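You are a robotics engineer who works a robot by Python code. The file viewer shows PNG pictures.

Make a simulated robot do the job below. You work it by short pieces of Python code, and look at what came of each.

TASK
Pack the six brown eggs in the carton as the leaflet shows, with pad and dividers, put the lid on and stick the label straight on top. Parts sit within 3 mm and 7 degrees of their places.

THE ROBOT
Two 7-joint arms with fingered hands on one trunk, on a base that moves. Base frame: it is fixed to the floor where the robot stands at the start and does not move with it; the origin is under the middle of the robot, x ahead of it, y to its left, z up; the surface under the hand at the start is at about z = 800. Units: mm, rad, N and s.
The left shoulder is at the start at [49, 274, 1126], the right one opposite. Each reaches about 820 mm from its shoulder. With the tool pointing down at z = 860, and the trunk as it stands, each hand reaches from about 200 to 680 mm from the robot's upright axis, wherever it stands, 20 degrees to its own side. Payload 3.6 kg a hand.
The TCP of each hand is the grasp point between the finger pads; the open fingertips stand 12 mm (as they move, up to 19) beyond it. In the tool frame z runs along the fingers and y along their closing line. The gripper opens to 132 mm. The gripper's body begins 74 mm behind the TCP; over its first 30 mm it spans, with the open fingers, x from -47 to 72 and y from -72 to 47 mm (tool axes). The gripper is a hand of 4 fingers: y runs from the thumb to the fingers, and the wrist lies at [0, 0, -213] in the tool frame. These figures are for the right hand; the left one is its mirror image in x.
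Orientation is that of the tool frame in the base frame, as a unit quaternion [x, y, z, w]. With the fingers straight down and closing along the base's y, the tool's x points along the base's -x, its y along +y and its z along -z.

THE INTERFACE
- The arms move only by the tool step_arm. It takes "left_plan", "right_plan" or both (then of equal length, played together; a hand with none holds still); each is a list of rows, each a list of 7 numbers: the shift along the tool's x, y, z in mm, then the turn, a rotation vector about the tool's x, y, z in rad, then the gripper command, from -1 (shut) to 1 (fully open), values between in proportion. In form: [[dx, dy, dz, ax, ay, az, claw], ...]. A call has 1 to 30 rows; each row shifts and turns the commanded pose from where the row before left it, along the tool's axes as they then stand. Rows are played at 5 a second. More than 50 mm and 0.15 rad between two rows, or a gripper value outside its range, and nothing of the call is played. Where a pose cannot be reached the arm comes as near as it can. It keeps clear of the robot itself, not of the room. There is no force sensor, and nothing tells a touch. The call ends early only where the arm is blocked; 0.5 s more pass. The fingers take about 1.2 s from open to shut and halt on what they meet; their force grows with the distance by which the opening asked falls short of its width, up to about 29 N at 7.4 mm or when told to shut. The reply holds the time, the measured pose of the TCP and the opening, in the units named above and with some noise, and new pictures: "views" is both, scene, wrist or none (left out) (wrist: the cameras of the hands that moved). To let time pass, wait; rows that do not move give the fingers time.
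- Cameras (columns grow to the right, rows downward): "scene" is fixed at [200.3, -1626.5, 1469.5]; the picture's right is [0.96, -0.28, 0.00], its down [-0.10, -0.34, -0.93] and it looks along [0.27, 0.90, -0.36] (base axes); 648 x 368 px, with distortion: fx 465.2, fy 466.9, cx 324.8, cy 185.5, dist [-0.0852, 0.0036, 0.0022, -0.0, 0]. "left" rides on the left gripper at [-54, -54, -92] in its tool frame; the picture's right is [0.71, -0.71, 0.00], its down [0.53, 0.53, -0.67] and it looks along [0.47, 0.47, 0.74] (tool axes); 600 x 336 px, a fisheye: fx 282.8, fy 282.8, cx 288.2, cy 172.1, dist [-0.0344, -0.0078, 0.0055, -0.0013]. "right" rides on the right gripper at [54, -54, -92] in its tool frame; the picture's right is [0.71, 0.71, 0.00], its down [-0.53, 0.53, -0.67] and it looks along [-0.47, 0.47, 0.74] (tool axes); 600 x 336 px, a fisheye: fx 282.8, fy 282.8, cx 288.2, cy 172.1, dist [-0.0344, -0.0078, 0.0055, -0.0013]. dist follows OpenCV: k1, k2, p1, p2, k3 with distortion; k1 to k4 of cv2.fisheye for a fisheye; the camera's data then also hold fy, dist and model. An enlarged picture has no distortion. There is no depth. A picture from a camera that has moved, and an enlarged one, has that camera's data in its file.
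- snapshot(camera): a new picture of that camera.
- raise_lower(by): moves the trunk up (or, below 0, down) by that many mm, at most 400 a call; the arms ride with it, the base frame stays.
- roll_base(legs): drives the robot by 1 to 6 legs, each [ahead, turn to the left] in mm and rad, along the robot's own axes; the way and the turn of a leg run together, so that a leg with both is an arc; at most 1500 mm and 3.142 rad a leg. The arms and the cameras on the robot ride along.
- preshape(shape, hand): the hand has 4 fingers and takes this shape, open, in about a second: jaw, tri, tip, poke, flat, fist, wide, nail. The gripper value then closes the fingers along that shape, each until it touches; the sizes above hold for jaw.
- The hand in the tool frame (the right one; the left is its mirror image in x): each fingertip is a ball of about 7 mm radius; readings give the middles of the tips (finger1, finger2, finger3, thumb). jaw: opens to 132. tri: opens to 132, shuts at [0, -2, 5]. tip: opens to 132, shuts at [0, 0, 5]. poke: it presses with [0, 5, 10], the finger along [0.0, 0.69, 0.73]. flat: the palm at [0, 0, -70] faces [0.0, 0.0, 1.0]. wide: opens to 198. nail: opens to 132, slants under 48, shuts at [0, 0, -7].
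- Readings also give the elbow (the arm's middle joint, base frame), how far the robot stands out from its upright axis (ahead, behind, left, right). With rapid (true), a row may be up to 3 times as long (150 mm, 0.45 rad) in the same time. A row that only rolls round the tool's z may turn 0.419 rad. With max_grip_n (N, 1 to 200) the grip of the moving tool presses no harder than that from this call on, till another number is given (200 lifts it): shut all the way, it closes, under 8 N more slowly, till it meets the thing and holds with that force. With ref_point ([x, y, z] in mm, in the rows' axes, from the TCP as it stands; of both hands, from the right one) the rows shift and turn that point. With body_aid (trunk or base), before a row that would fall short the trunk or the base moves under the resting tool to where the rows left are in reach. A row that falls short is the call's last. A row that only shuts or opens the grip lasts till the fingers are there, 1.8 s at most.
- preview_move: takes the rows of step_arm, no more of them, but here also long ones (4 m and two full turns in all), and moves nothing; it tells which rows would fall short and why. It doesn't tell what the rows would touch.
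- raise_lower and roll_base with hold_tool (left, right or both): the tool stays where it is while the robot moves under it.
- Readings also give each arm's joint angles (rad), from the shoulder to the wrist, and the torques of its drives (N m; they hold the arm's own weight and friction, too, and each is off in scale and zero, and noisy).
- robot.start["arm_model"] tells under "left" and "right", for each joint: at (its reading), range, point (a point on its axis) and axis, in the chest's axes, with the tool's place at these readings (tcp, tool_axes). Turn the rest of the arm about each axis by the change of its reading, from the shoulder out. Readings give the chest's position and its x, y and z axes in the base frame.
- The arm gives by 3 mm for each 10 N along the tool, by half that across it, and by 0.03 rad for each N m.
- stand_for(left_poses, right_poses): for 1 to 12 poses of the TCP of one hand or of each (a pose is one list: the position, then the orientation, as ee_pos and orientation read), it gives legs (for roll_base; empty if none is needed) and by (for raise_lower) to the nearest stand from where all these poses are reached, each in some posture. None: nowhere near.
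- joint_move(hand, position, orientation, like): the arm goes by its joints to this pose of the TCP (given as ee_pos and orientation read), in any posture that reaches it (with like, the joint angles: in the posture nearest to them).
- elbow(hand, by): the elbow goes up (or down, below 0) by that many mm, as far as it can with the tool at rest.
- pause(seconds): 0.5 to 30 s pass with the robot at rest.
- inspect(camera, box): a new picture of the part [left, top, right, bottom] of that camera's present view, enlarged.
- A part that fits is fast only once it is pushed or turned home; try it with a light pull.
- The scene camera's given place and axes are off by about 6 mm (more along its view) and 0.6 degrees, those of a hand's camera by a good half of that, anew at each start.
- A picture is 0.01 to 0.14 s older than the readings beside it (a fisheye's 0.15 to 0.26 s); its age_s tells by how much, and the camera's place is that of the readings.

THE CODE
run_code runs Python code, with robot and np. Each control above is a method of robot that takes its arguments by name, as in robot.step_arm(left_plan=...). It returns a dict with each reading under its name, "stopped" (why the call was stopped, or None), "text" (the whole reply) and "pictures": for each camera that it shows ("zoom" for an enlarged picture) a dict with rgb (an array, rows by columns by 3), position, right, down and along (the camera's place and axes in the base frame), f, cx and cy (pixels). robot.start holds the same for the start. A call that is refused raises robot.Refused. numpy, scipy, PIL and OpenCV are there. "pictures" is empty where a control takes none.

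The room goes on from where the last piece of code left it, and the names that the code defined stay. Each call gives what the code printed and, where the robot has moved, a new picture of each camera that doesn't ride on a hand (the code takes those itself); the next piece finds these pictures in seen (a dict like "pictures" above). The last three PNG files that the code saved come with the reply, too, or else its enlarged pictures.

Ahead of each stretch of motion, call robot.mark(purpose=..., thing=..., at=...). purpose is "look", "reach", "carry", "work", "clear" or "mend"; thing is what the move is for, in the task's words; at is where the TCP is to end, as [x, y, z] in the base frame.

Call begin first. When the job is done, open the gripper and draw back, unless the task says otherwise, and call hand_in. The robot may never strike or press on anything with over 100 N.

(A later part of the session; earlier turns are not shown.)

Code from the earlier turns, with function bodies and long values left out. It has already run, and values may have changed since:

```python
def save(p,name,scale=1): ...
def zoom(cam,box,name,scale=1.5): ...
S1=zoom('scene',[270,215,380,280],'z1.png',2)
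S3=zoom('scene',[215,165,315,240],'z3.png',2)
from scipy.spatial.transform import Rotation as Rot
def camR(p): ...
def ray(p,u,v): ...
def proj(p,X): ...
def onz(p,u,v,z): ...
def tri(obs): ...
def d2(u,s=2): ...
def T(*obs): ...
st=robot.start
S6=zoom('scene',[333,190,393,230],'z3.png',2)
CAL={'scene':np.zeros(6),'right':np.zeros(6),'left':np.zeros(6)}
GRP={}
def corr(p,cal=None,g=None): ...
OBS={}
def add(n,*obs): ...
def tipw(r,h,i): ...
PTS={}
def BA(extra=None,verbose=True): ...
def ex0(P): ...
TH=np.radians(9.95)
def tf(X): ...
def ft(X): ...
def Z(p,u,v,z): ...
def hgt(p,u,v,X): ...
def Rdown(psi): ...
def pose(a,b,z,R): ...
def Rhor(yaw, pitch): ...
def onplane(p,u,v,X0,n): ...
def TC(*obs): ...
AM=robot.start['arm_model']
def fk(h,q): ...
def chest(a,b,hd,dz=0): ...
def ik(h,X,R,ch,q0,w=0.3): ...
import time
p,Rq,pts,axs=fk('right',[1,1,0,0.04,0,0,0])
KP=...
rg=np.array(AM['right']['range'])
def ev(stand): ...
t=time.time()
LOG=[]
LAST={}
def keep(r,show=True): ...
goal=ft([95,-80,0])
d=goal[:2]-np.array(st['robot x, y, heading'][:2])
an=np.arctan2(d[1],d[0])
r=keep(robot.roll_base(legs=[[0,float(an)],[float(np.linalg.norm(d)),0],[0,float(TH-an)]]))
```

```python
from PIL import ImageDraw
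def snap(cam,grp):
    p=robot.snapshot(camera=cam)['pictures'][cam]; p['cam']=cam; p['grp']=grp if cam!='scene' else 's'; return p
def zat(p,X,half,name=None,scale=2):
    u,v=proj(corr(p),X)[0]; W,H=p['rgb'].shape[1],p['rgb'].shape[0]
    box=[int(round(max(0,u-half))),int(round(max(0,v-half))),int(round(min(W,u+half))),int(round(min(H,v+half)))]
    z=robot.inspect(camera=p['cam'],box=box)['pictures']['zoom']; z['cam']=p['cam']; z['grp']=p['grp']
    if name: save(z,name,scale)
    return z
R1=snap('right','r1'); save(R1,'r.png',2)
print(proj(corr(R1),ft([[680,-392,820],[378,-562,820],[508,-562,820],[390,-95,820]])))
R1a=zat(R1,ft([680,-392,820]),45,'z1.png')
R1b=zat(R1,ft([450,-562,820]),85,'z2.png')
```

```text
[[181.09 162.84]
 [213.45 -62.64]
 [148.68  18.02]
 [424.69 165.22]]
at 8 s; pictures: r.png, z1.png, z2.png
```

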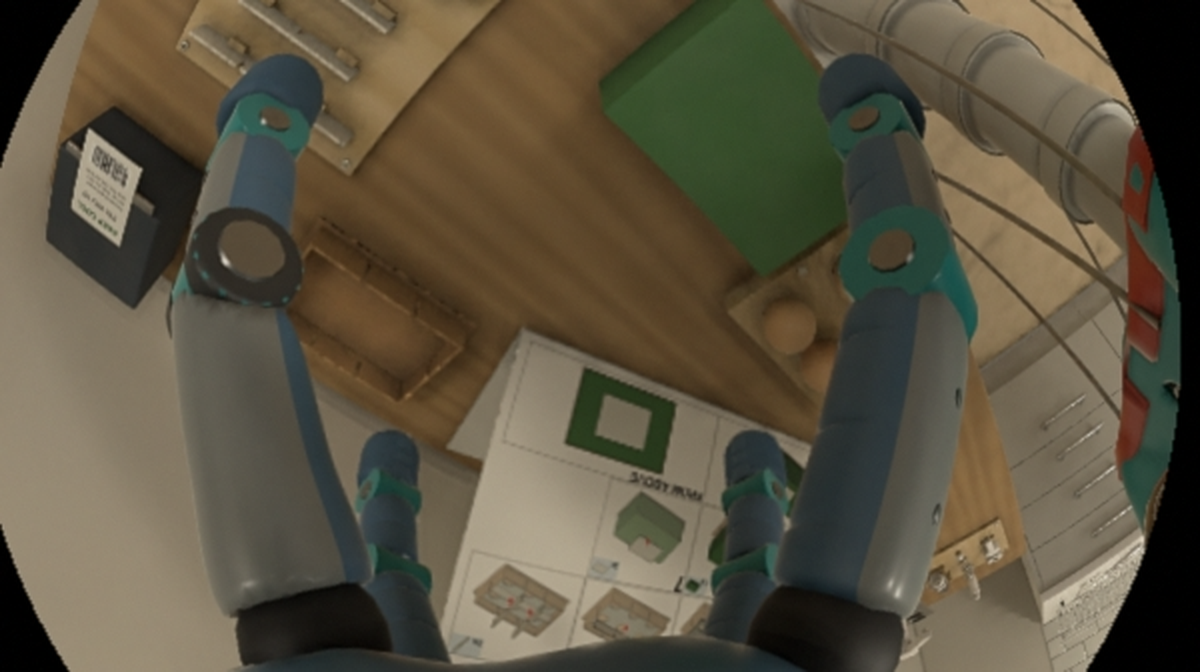

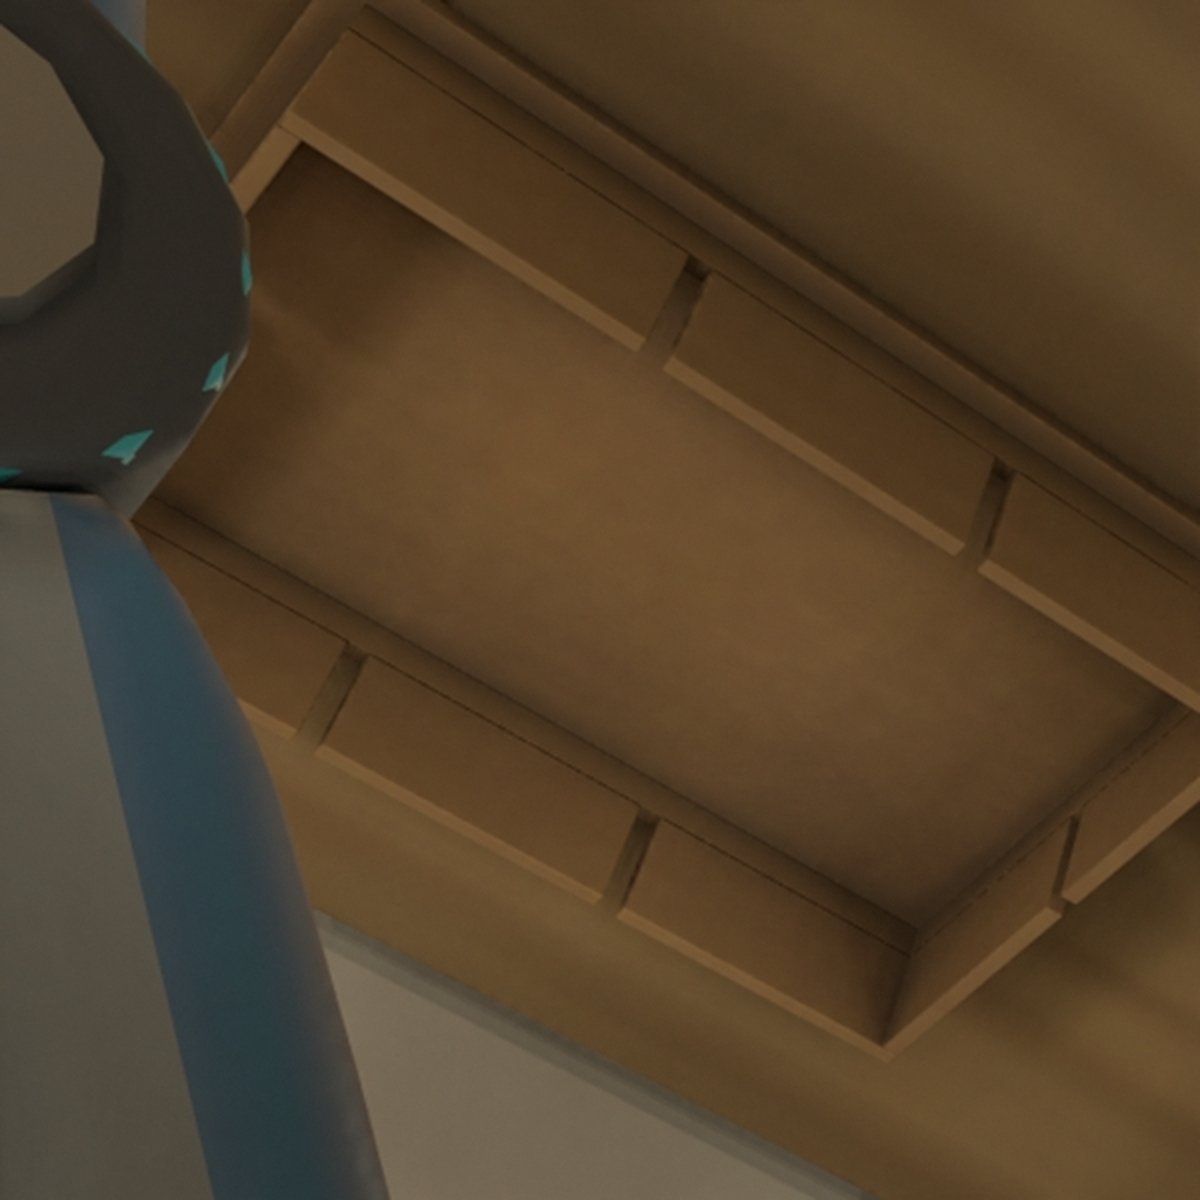

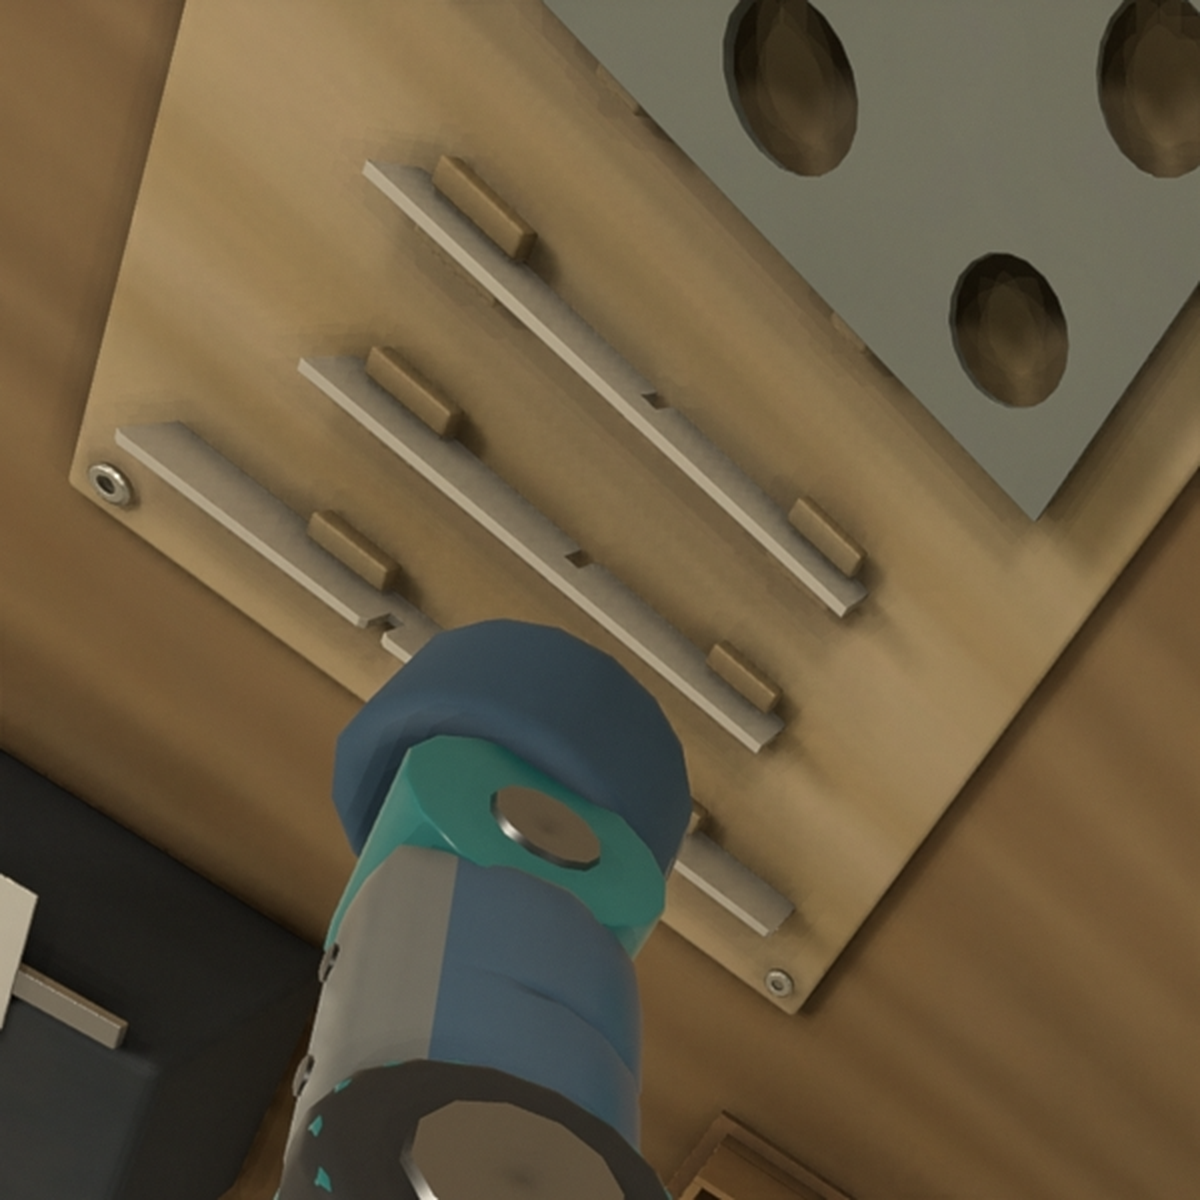

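```python
add('scr1',(S1,1214,413),(R1b,109,483)); add('scr2',(S1,896,153),(R1b,778,982))
add('pad2',(S1,437,237),(R1b,1034,521))
add('d1a',(R1b,365,167)); add('d2a',(R1b,300,365)); add('d3a',(R1b,117,436))
add('d1b',(S1,618,220),(R1b,844,611)); add('d2b',(S1,753,188),(R1b,760,747)); add('d3b',(S1,842,123),(R1b,768,931))
add('c0',(S6,611,505),(R1a,289,111)); add('c2',(S6,655,117),(R1a,888,1062))
add('c0l',(S6,608,606),(R1a,350,30)); add('c2f',(S6,655,243),(R1a,918,928))
R1c=zat(R1,PTS['lab3'],50,'z1.png'); R1d=zat(R1,ft([400,-290,840]),85,'z2.png')
L1=snap('left','l1'); save(L1,'z3.png',2)
```

```text
at 8 s; pictures: z1.png, z2.png, z3.png
```

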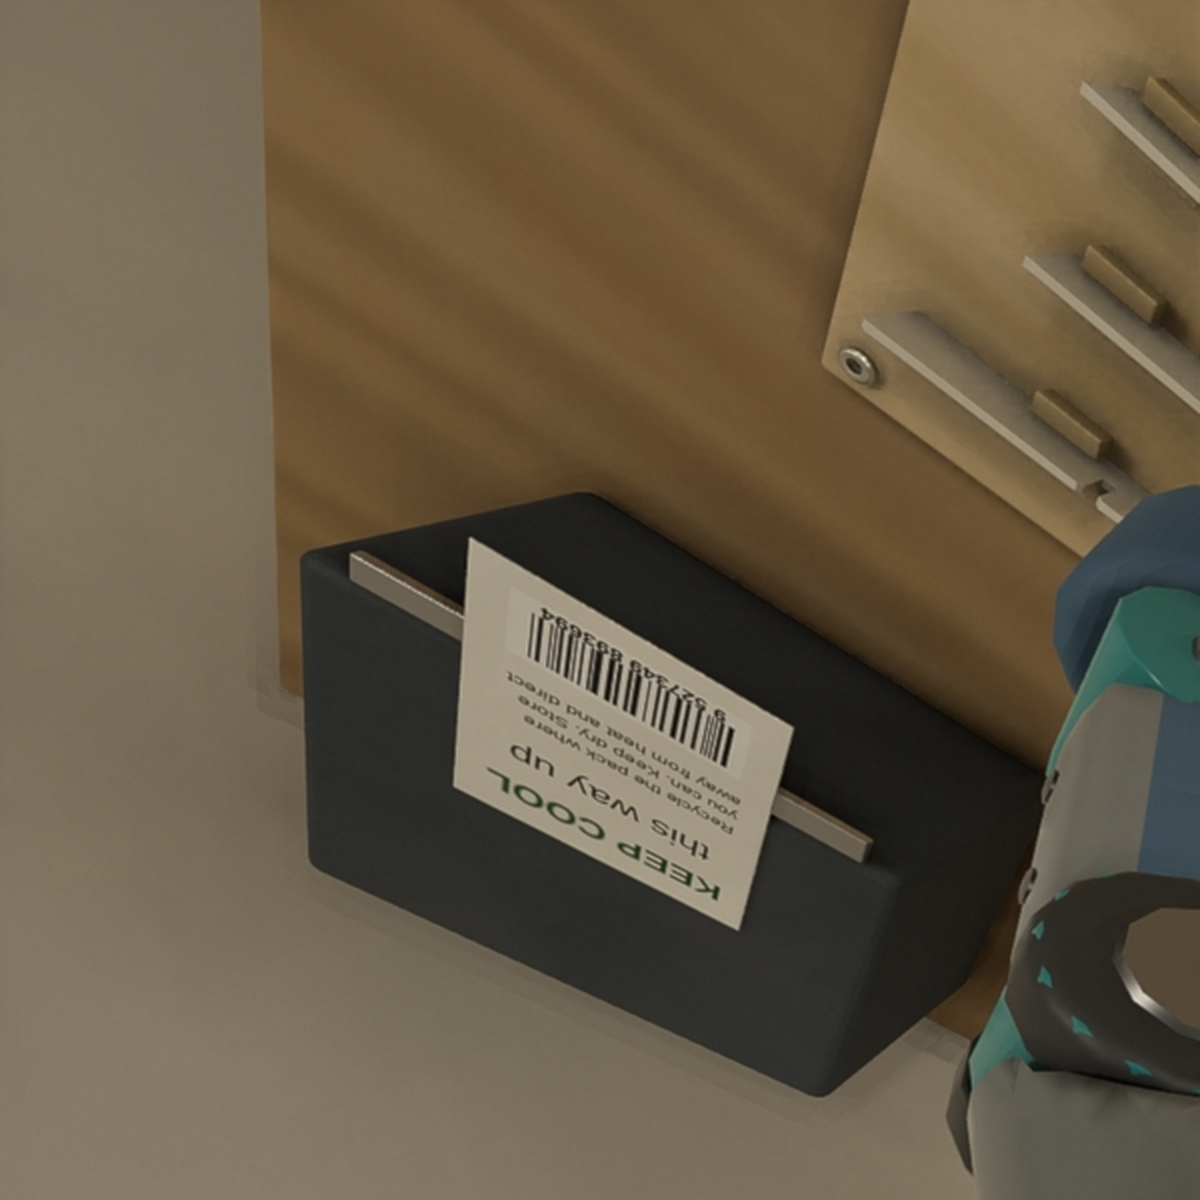

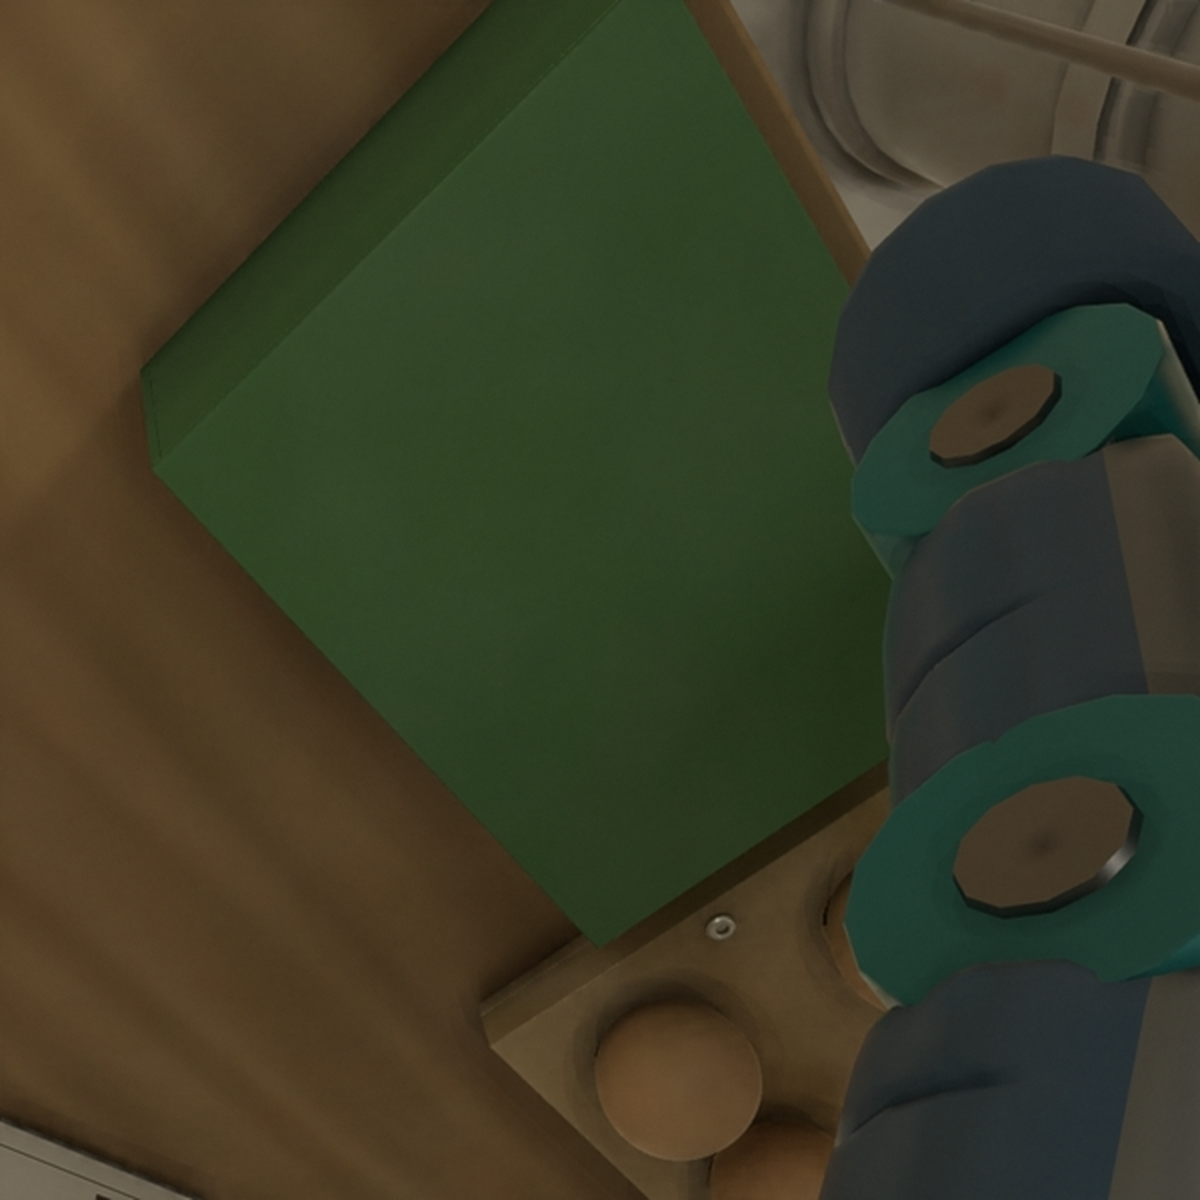

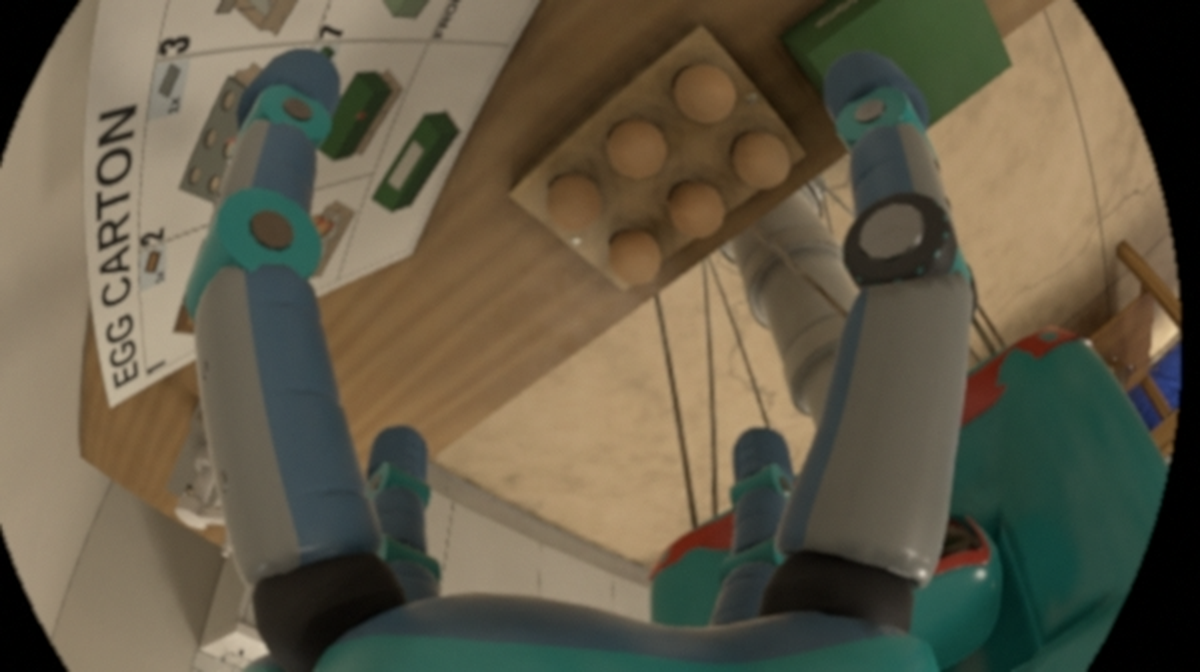

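```python
add('lab0',(R1c,470,537)); add('lab1',(R1c,454,786)); add('lab2',(R1c,739,930)); add('lab3',(R1c,794,727))
add('lidt1',(R1d,156,470)); add('lidt2',(R1d,601,948)); add('lidb1',(R1d,141,372),(S3,894,636)); add('tscrA',(R1d,721,927)); add('tray1',(R1d,491,1046))
def ex0(P):
    r=[]
    for grp in (['lidt0','lidt1','lidt2','lidt3'],['lidb0','lidb3','lidb1'],['scr0','scr3','scr1','scr2'],['d1a','d2a','d1b','d2b'],['tscrA','tscrB'],['tray0','tray1','tray3'],['pad0','pad1','pad2','pad3'],['c0','c2']):
        r+=[(P[n][2]-P[grp[0]][2])/0.3 for n in grp[1:]]
    r+=list((P['lidt0']-P['lidb0'])[:2]/0.3)+list((P['lidt3']-P['lidb3'])[:2]/0.3)
    r+=[(P['fl3'][2]-2.5-P['lidb0'][2])/0.7]
    return r
def showBA():
    print(CAL); print(GRP)
    for n in OBS: print(n,tf(PTS[n]),[round(float(np.linalg.norm(proj(corr(p),PTS[n])[0]-[u,v])),1) for p,u,v in OBS[n]])
BA(ex0,False); showBA()
L1a=zat(L1,ft([393,-95,830]),85,'z1.png')
def cur(h): return np.array(LAST[h+'_ee_pos'],float),Rot.from_quat(LAST[h+'_orientation'])
def psi_of(R):
    y=tf(R.apply([0,1,0])); return np.degrees(np.arctan2(y[1],y[0]))-90
def rep(h='right'):
    X,R=cur(h); print(h,'tcp',tf(X),'psi %.2f'%psi_of(R),'zaxis',(tf(R.apply([0,0,1]))*1000).round(0),'gap',LAST[h+'_finger_gap'],'q',LAST[h+'_joint angles'],'el',tf(LAST[h+'_elbow']),'t',LAST['t'])
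def G(mm,full=132.): return float(np.clip(2*mm/full-1,-1,1))
def rows_from(X0,R0,seq):
    rows=[]
    for X,R,g in seq:
        rows.append([float(x) for x in np.r_[R0.inv().apply(X-X0),(R0.inv()*R).as_rotvec(),g]]); X0,R0=X,R
    return rows
from scipy.interpolate import PchipInterpolator
def flow(X0,R0,g0,wps):
    """wps: (X base, R, grip, rows). smooth monotone spline, rest at both ends"""
    ts=np.r_[0,np.cumsum([w[3] for w in wps])]
    from scipy.interpolate import CubicHermiteSpline
    Y=np.array([np.r_[X0,g0,0]]+[np.r_[w[0],w[2],i+1] for i,w in enumerate(wps)])
    Rs=[R0]+[w[1] for w in wps]
    ang=np.r_[0,np.cumsum([max((Rs[i].inv()*Rs[i+1]).magnitude(),1e-6) for i in range(len(wps))])]; Y[:,4]=ang
    D=PchipInterpolator(ts,Y).derivative()(ts); D[0]*=0.4; D[-1]*=0.25
    sp=CubicHermiteSpline(ts,Y,D); seq=[]
    for t in range(1,int(ts[-1])+1):
        y=sp(t); i=min(np.searchsorted(ts,t)-1,len(wps)-1); f=np.clip((y[4]-ang[i])/(ang[i+1]-ang[i]),0,1)
        seq.append((y[:3],Rs[i]*Rot.from_rotvec((Rs[i].inv()*Rs[i+1]).as_rotvec()*f),float(np.clip(y[3],-1,1))))
    return rows_from(X0,R0,seq),seq
def chk(rows):
    a=np.array(rows); print('rows',len(a),'max step',np.linalg.norm(a[:,:3],axis=1).max().round(1),'max turn',np.linalg.norm(a[:,3:6],axis=1).max().round(3))
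rep(); rep('left')
```

```text
{'scene': array([-3.71, -1.41,  4.68, -7.78,  3.06,  3.84]), 'right': array([ -1.52,  -3.89,   3.24, -12.85,   3.89,  -0.3 ]), 'left': array([ 0.13, -1.65, -0.69,  1.46,  0.73, -0.83])}
{'l0': array([ 0.02, -0.03, -0.01, -0.09, -0.09,  0.1 ]), 'r0': array([-0.15, -0.1 ,  0.42, -0.07, -0.93,  0.24]), 'r1': array([ 0.15,  0.09, -0.76,  0.33,  0.82, -0.05])}
lidb0 [ 305.78 -390.13  801.54] [0.7, 0.2]
lidb3 [ 305.77 -235.2   801.48] [1.2, 0.5]
lidt0 [ 305.67 -390.07  862.55] [0.7, 0.2]
lidt1 [ 411.81 -390.12  862.59] [0.2, 0.8, 0.8]
lidt2 [ 411.73 -234.91  862.63] [0.1, 0.7, 0.5]
lidt3 [ 305.64 -235.21  862.51] [0.7, 0.1]
scr0 [ 326.   -643.92  809.29] [0.2, 0.3]
scr3 [ 325.93 -480.77  809.26] [0.2, 0.5]
pad0 [ 332.36 -632.05  822.42] [0.7, 0.3]
pad1 [ 424.47 -632.32  822.5 ] [0.2, 0.4]
pad3 [ 331.81 -492.15  822.45] [0.1, 0.1]
d1a [ 468.08 -612.28  827.11] [0.4, 0.5, 0.3]
d2a [ 508.   -612.13  827.21] [0.6, 0.7, 0.5]
d3a [ 547.72 -635.92  826.79] [0.2, 0.9, 0.5]
lab0 [ 625.55 -664.82  876.84] [0.1, 0.2, 0.1]
lab1 [ 705.1  -664.06  877.19] [0.4, 0.4, 0.1]
lab2 [ 704.31 -604.18  877.27] [0.2, 0.2, 0.2]
lab3 [ 624.68 -604.83  876.74] [0.6, 0.5, 0.1]
tscrA [ 393.26 -185.94  822.62] [0.3, 0.2, 0.0]
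tscrB [393.66  -2.83 822.61] [0.4, 0.2, 0.9]
tray0 [ 325.58 -193.79  821.59] [0.2, 0.1]
tray3 [325.97   4.9  821.62] [0.2, 0.1]
tray1 [ 460.28 -193.95  821.52] [0.3, 0.2, 0.3]
fl3 [ 624.28 -314.7   803.69] [0.4, 0.5]
scr1 [ 569.44 -644.05  809.3 ] [0.0, 0.0]
scr2 [ 569.24 -480.96  809.31] [0.2, 0.2]
pad2 [ 424.71 -492.07  822.45] [0.5, 0.3]
d1b [ 467.84 -512.43  827.03] [0.3, 0.1]
d2b [ 507.55 -512.42  827.06] [0.7, 0.6]
d3b [ 547.29 -489.3   827.08] [0.5, 0.4]
c0 [ 629.59 -467.88  830.02] [0.2, 0.1]
c2 [ 728.43 -319.67  830.03] [2.7, 1.4]
c0l [ 629.66 -467.6   810.44] [0.1, 0.1]
c2f [ 727.22 -322.15  803.69] [0.4, 0.3]
lidb1 [ 412.16 -390.03  801.58] [0.4, 0.7]
right tcp [ 407.14 -416.01 1068.8 ] psi -0.08 zaxis [    0.     0. -1000.] gap 132.2 q [0.892, 1.424, -0.557, 2.344, -1.377, 1.761, 2.707] el [ 260.72 -657.44 1221.  ] t 7.6
left tcp [ 510.95 -118.87 1132.2 ] psi 0.15 zaxis [    0.     0. -1000.] gap 132.0 q [1.908, 0.431, -1.358, 1.422, -1.22, 1.564, -0.188] el [ 431.32  158.76 1337.5 ] t 7.6
at 8 s; pictures: z1.png
```

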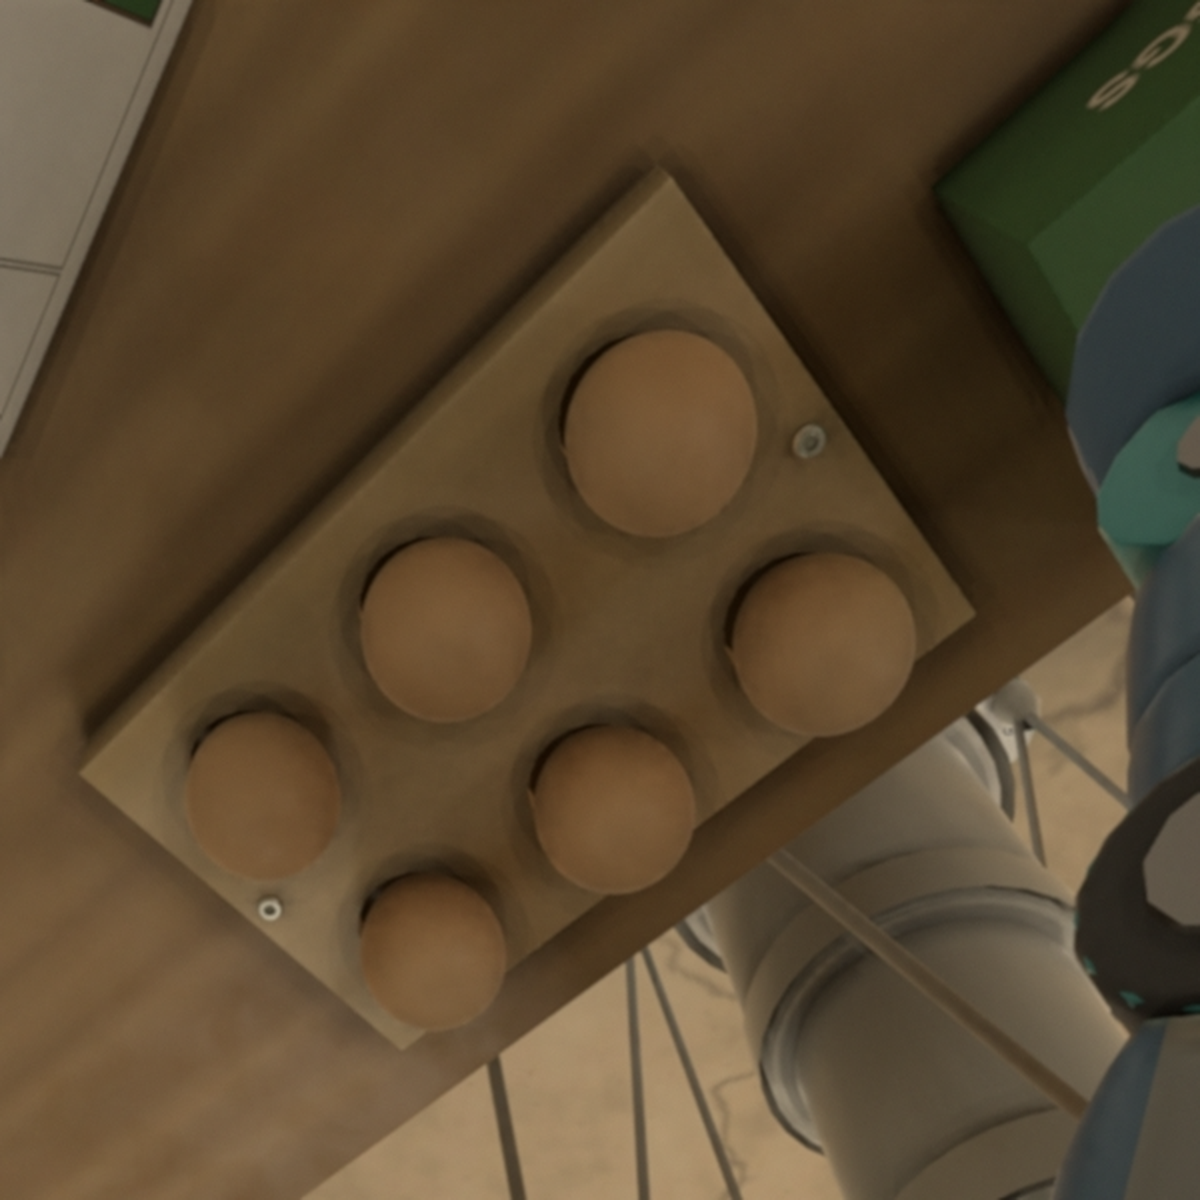

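```python
add('tscrA',(L1a,809,441)); add('tscrB',(L1a,270,909)); add('tray1',(L1a,665,168)); add('tray0',(L1a,976,613)); add('tray3',(L1a,402,1050)); add('lidb1',(L1a,935,188)) if False else None
X0,R0_=cur('right')
rr,_=flow(X0,R0_,1,[(ft([380,-580,900]),Rdown(42),G(58),14),(ft([378.3,-586.3,850]),Rdown(45),G(55),7)])
XL,RL=cur('left'); n=21; seq=[]
for i in range(1,n+1):
    s=i/n; e=3*s*s-2*s**3; w=np.r_[0.4,0.8,np.ones(n-4),0.8,0.4].cumsum(); w=w/w[-1]
    seq.append((XL+(ft([400,200,1160])-XL)*e,Rdown(155*w[i-1]),1.0))
rl=rows_from(XL,RL,seq); chk(rr); chk(rl)
r=robot.preview_move(right_plan=rr,left_plan=rl); print(r['text'])
```

```text
rows 21 max step 21.1 max turn 0.068
rows 21 max step 24.2 max turn 0.139
every row is in reach
left fingertips at the last pose, as now bent (base frame): [[289.0, 286.0, 1154.0], [340.0, 196.0, 1154.0], [430.0, 248.0, 1154.0], [379.0, 337.0, 1154.0]]
right fingertips at the last pose, as now bent (base frame): [[433.0, -571.0, 846.0], [415.0, -471.0, 846.0], [515.0, -453.0, 846.0], [534.0, -554.0, 846.0]]
at 8 s; pictures: scene
```

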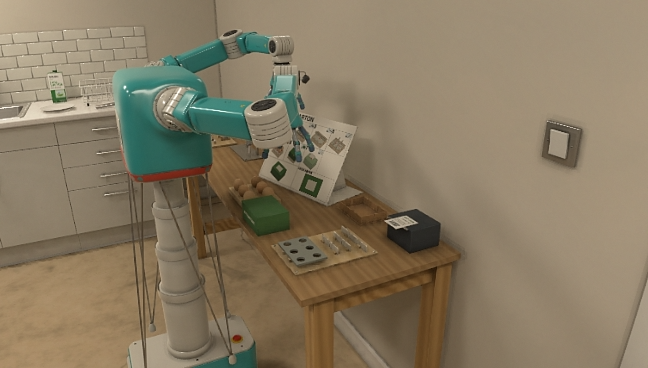

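```python
r=keep(robot.step_arm(right_plan=rr,left_plan=rl,views='none')); rep(); rep('left'); print(LAST['right_fingertips'])
R2=snap('right','r2'); save(R2,'r.png',2)
R2a=zat(R2,ft([378,-565,822]),150,'z1.png')
L2=snap('left','l2'); save(L2,'z3.png',2)
```

```text
right tcp [ 378.57 -585.82  850.3 ] psi 45.08 zaxis [   -1.     4. -1000.] gap 53.6 q [0.157, 1.653, -0.702, 2.049, -1.766, 1.031, 1.325] el [ 154.41 -687.62 1216.8 ] t 12.9
left tcp [ 400.93  200.24 1159.4 ] psi -205.24 zaxis [   -3.    -3. -1000.] gap 132.0 q [2.075, 1.583, -1.625, 2.292, -1.035, 1.525, 2.194] el [ 237.34  441.43 1372.3 ] t 12.9
[[34.7, 0.0, 4.8], [0.3, 33.9, 6.3], [-35.7, -0.2, 5.1], [-0.4, -33.9, 6.4]]
at 13 s; pictures: scene, r.png, z1.png, z3.png
```

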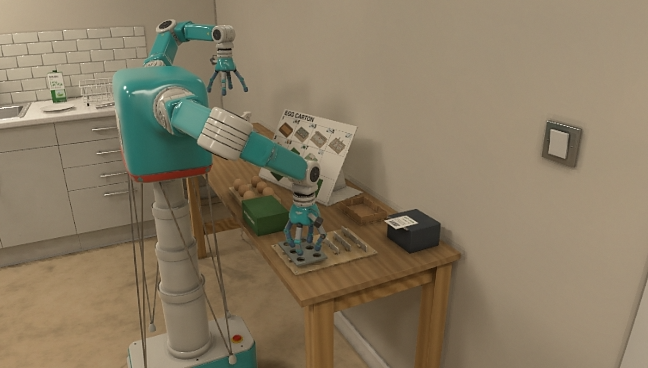

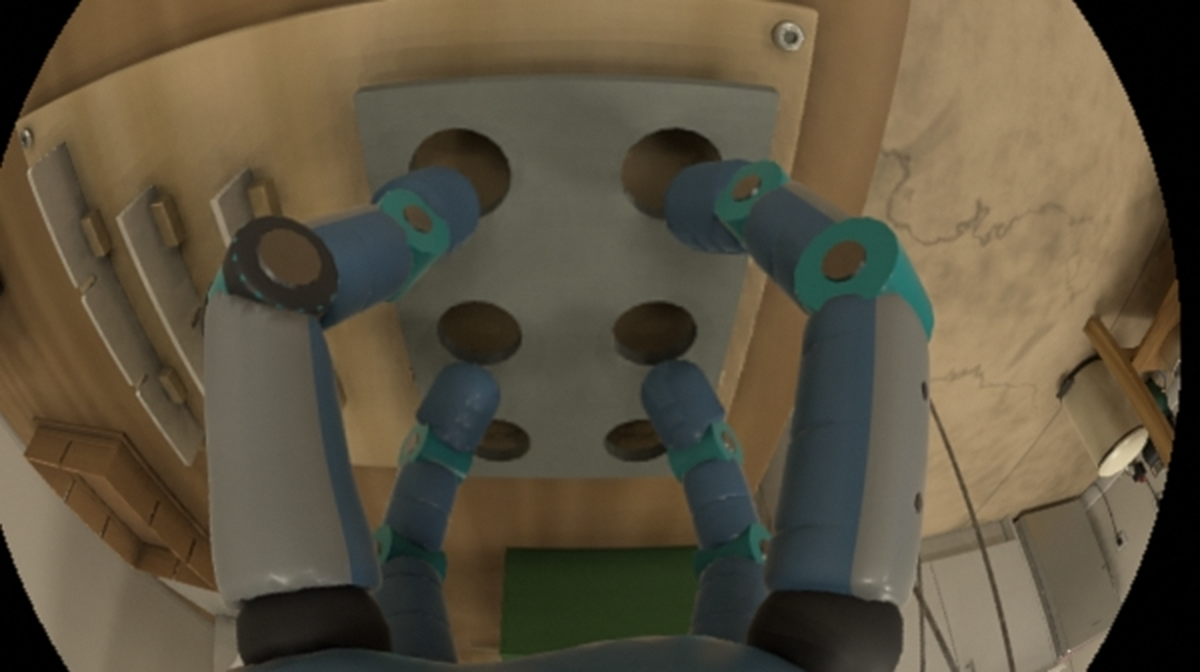

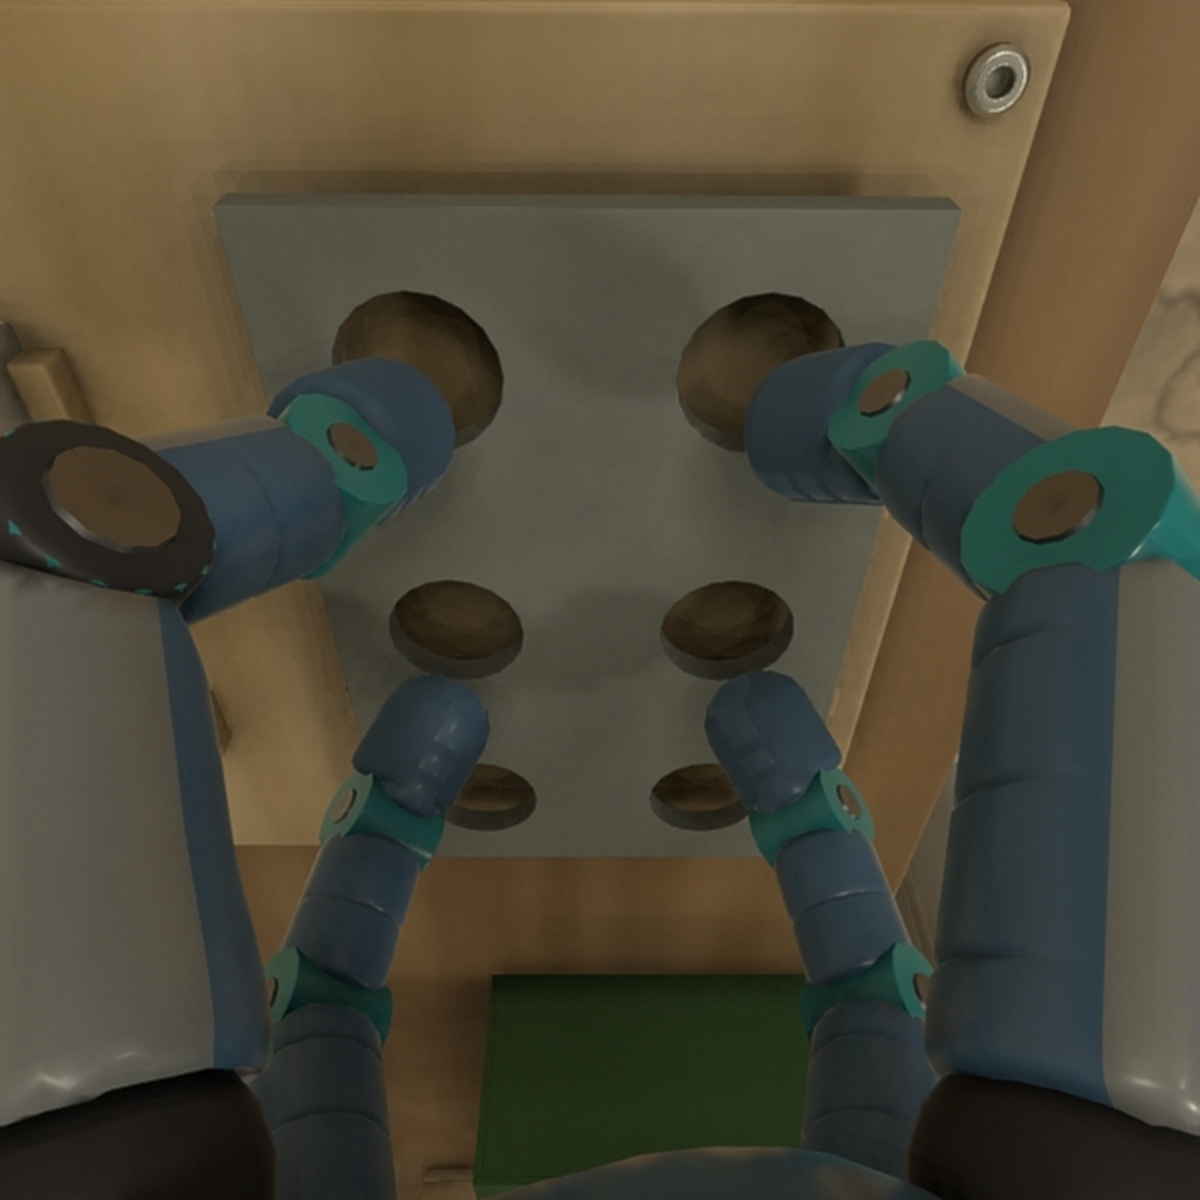

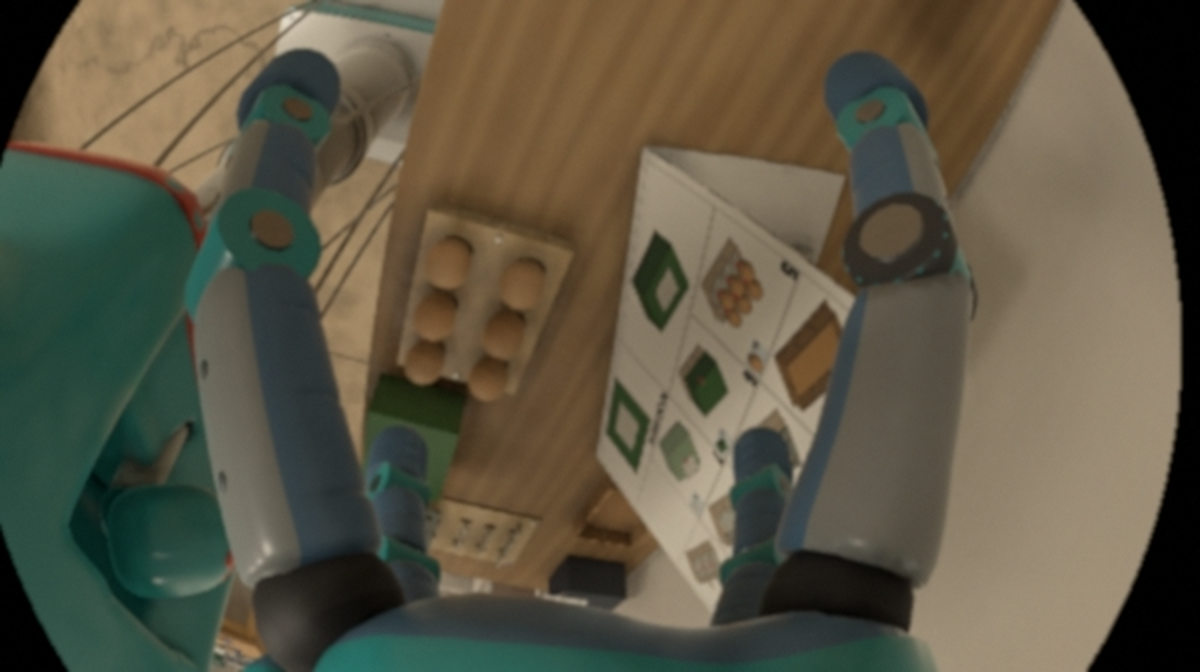

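```python
add('pad0',(R2a,959,210)); add('pad1',(R2a,215,205)); add('scr0',(R2a,997,80)); add('lidb1',(R2a,492,976)); add('lidt1',(R2a,474,1183))
R2b=zat(R2,ft([520,-600,822]),60,'z1.png'); R2c=zat(R2,ft([660,-410,822]),42,'z2.png')
L2a=zat(L2,ft([480,-330,820]),90,'z3.png')
```

```text
at 13 s; pictures: z1.png, z2.png, z3.png
```

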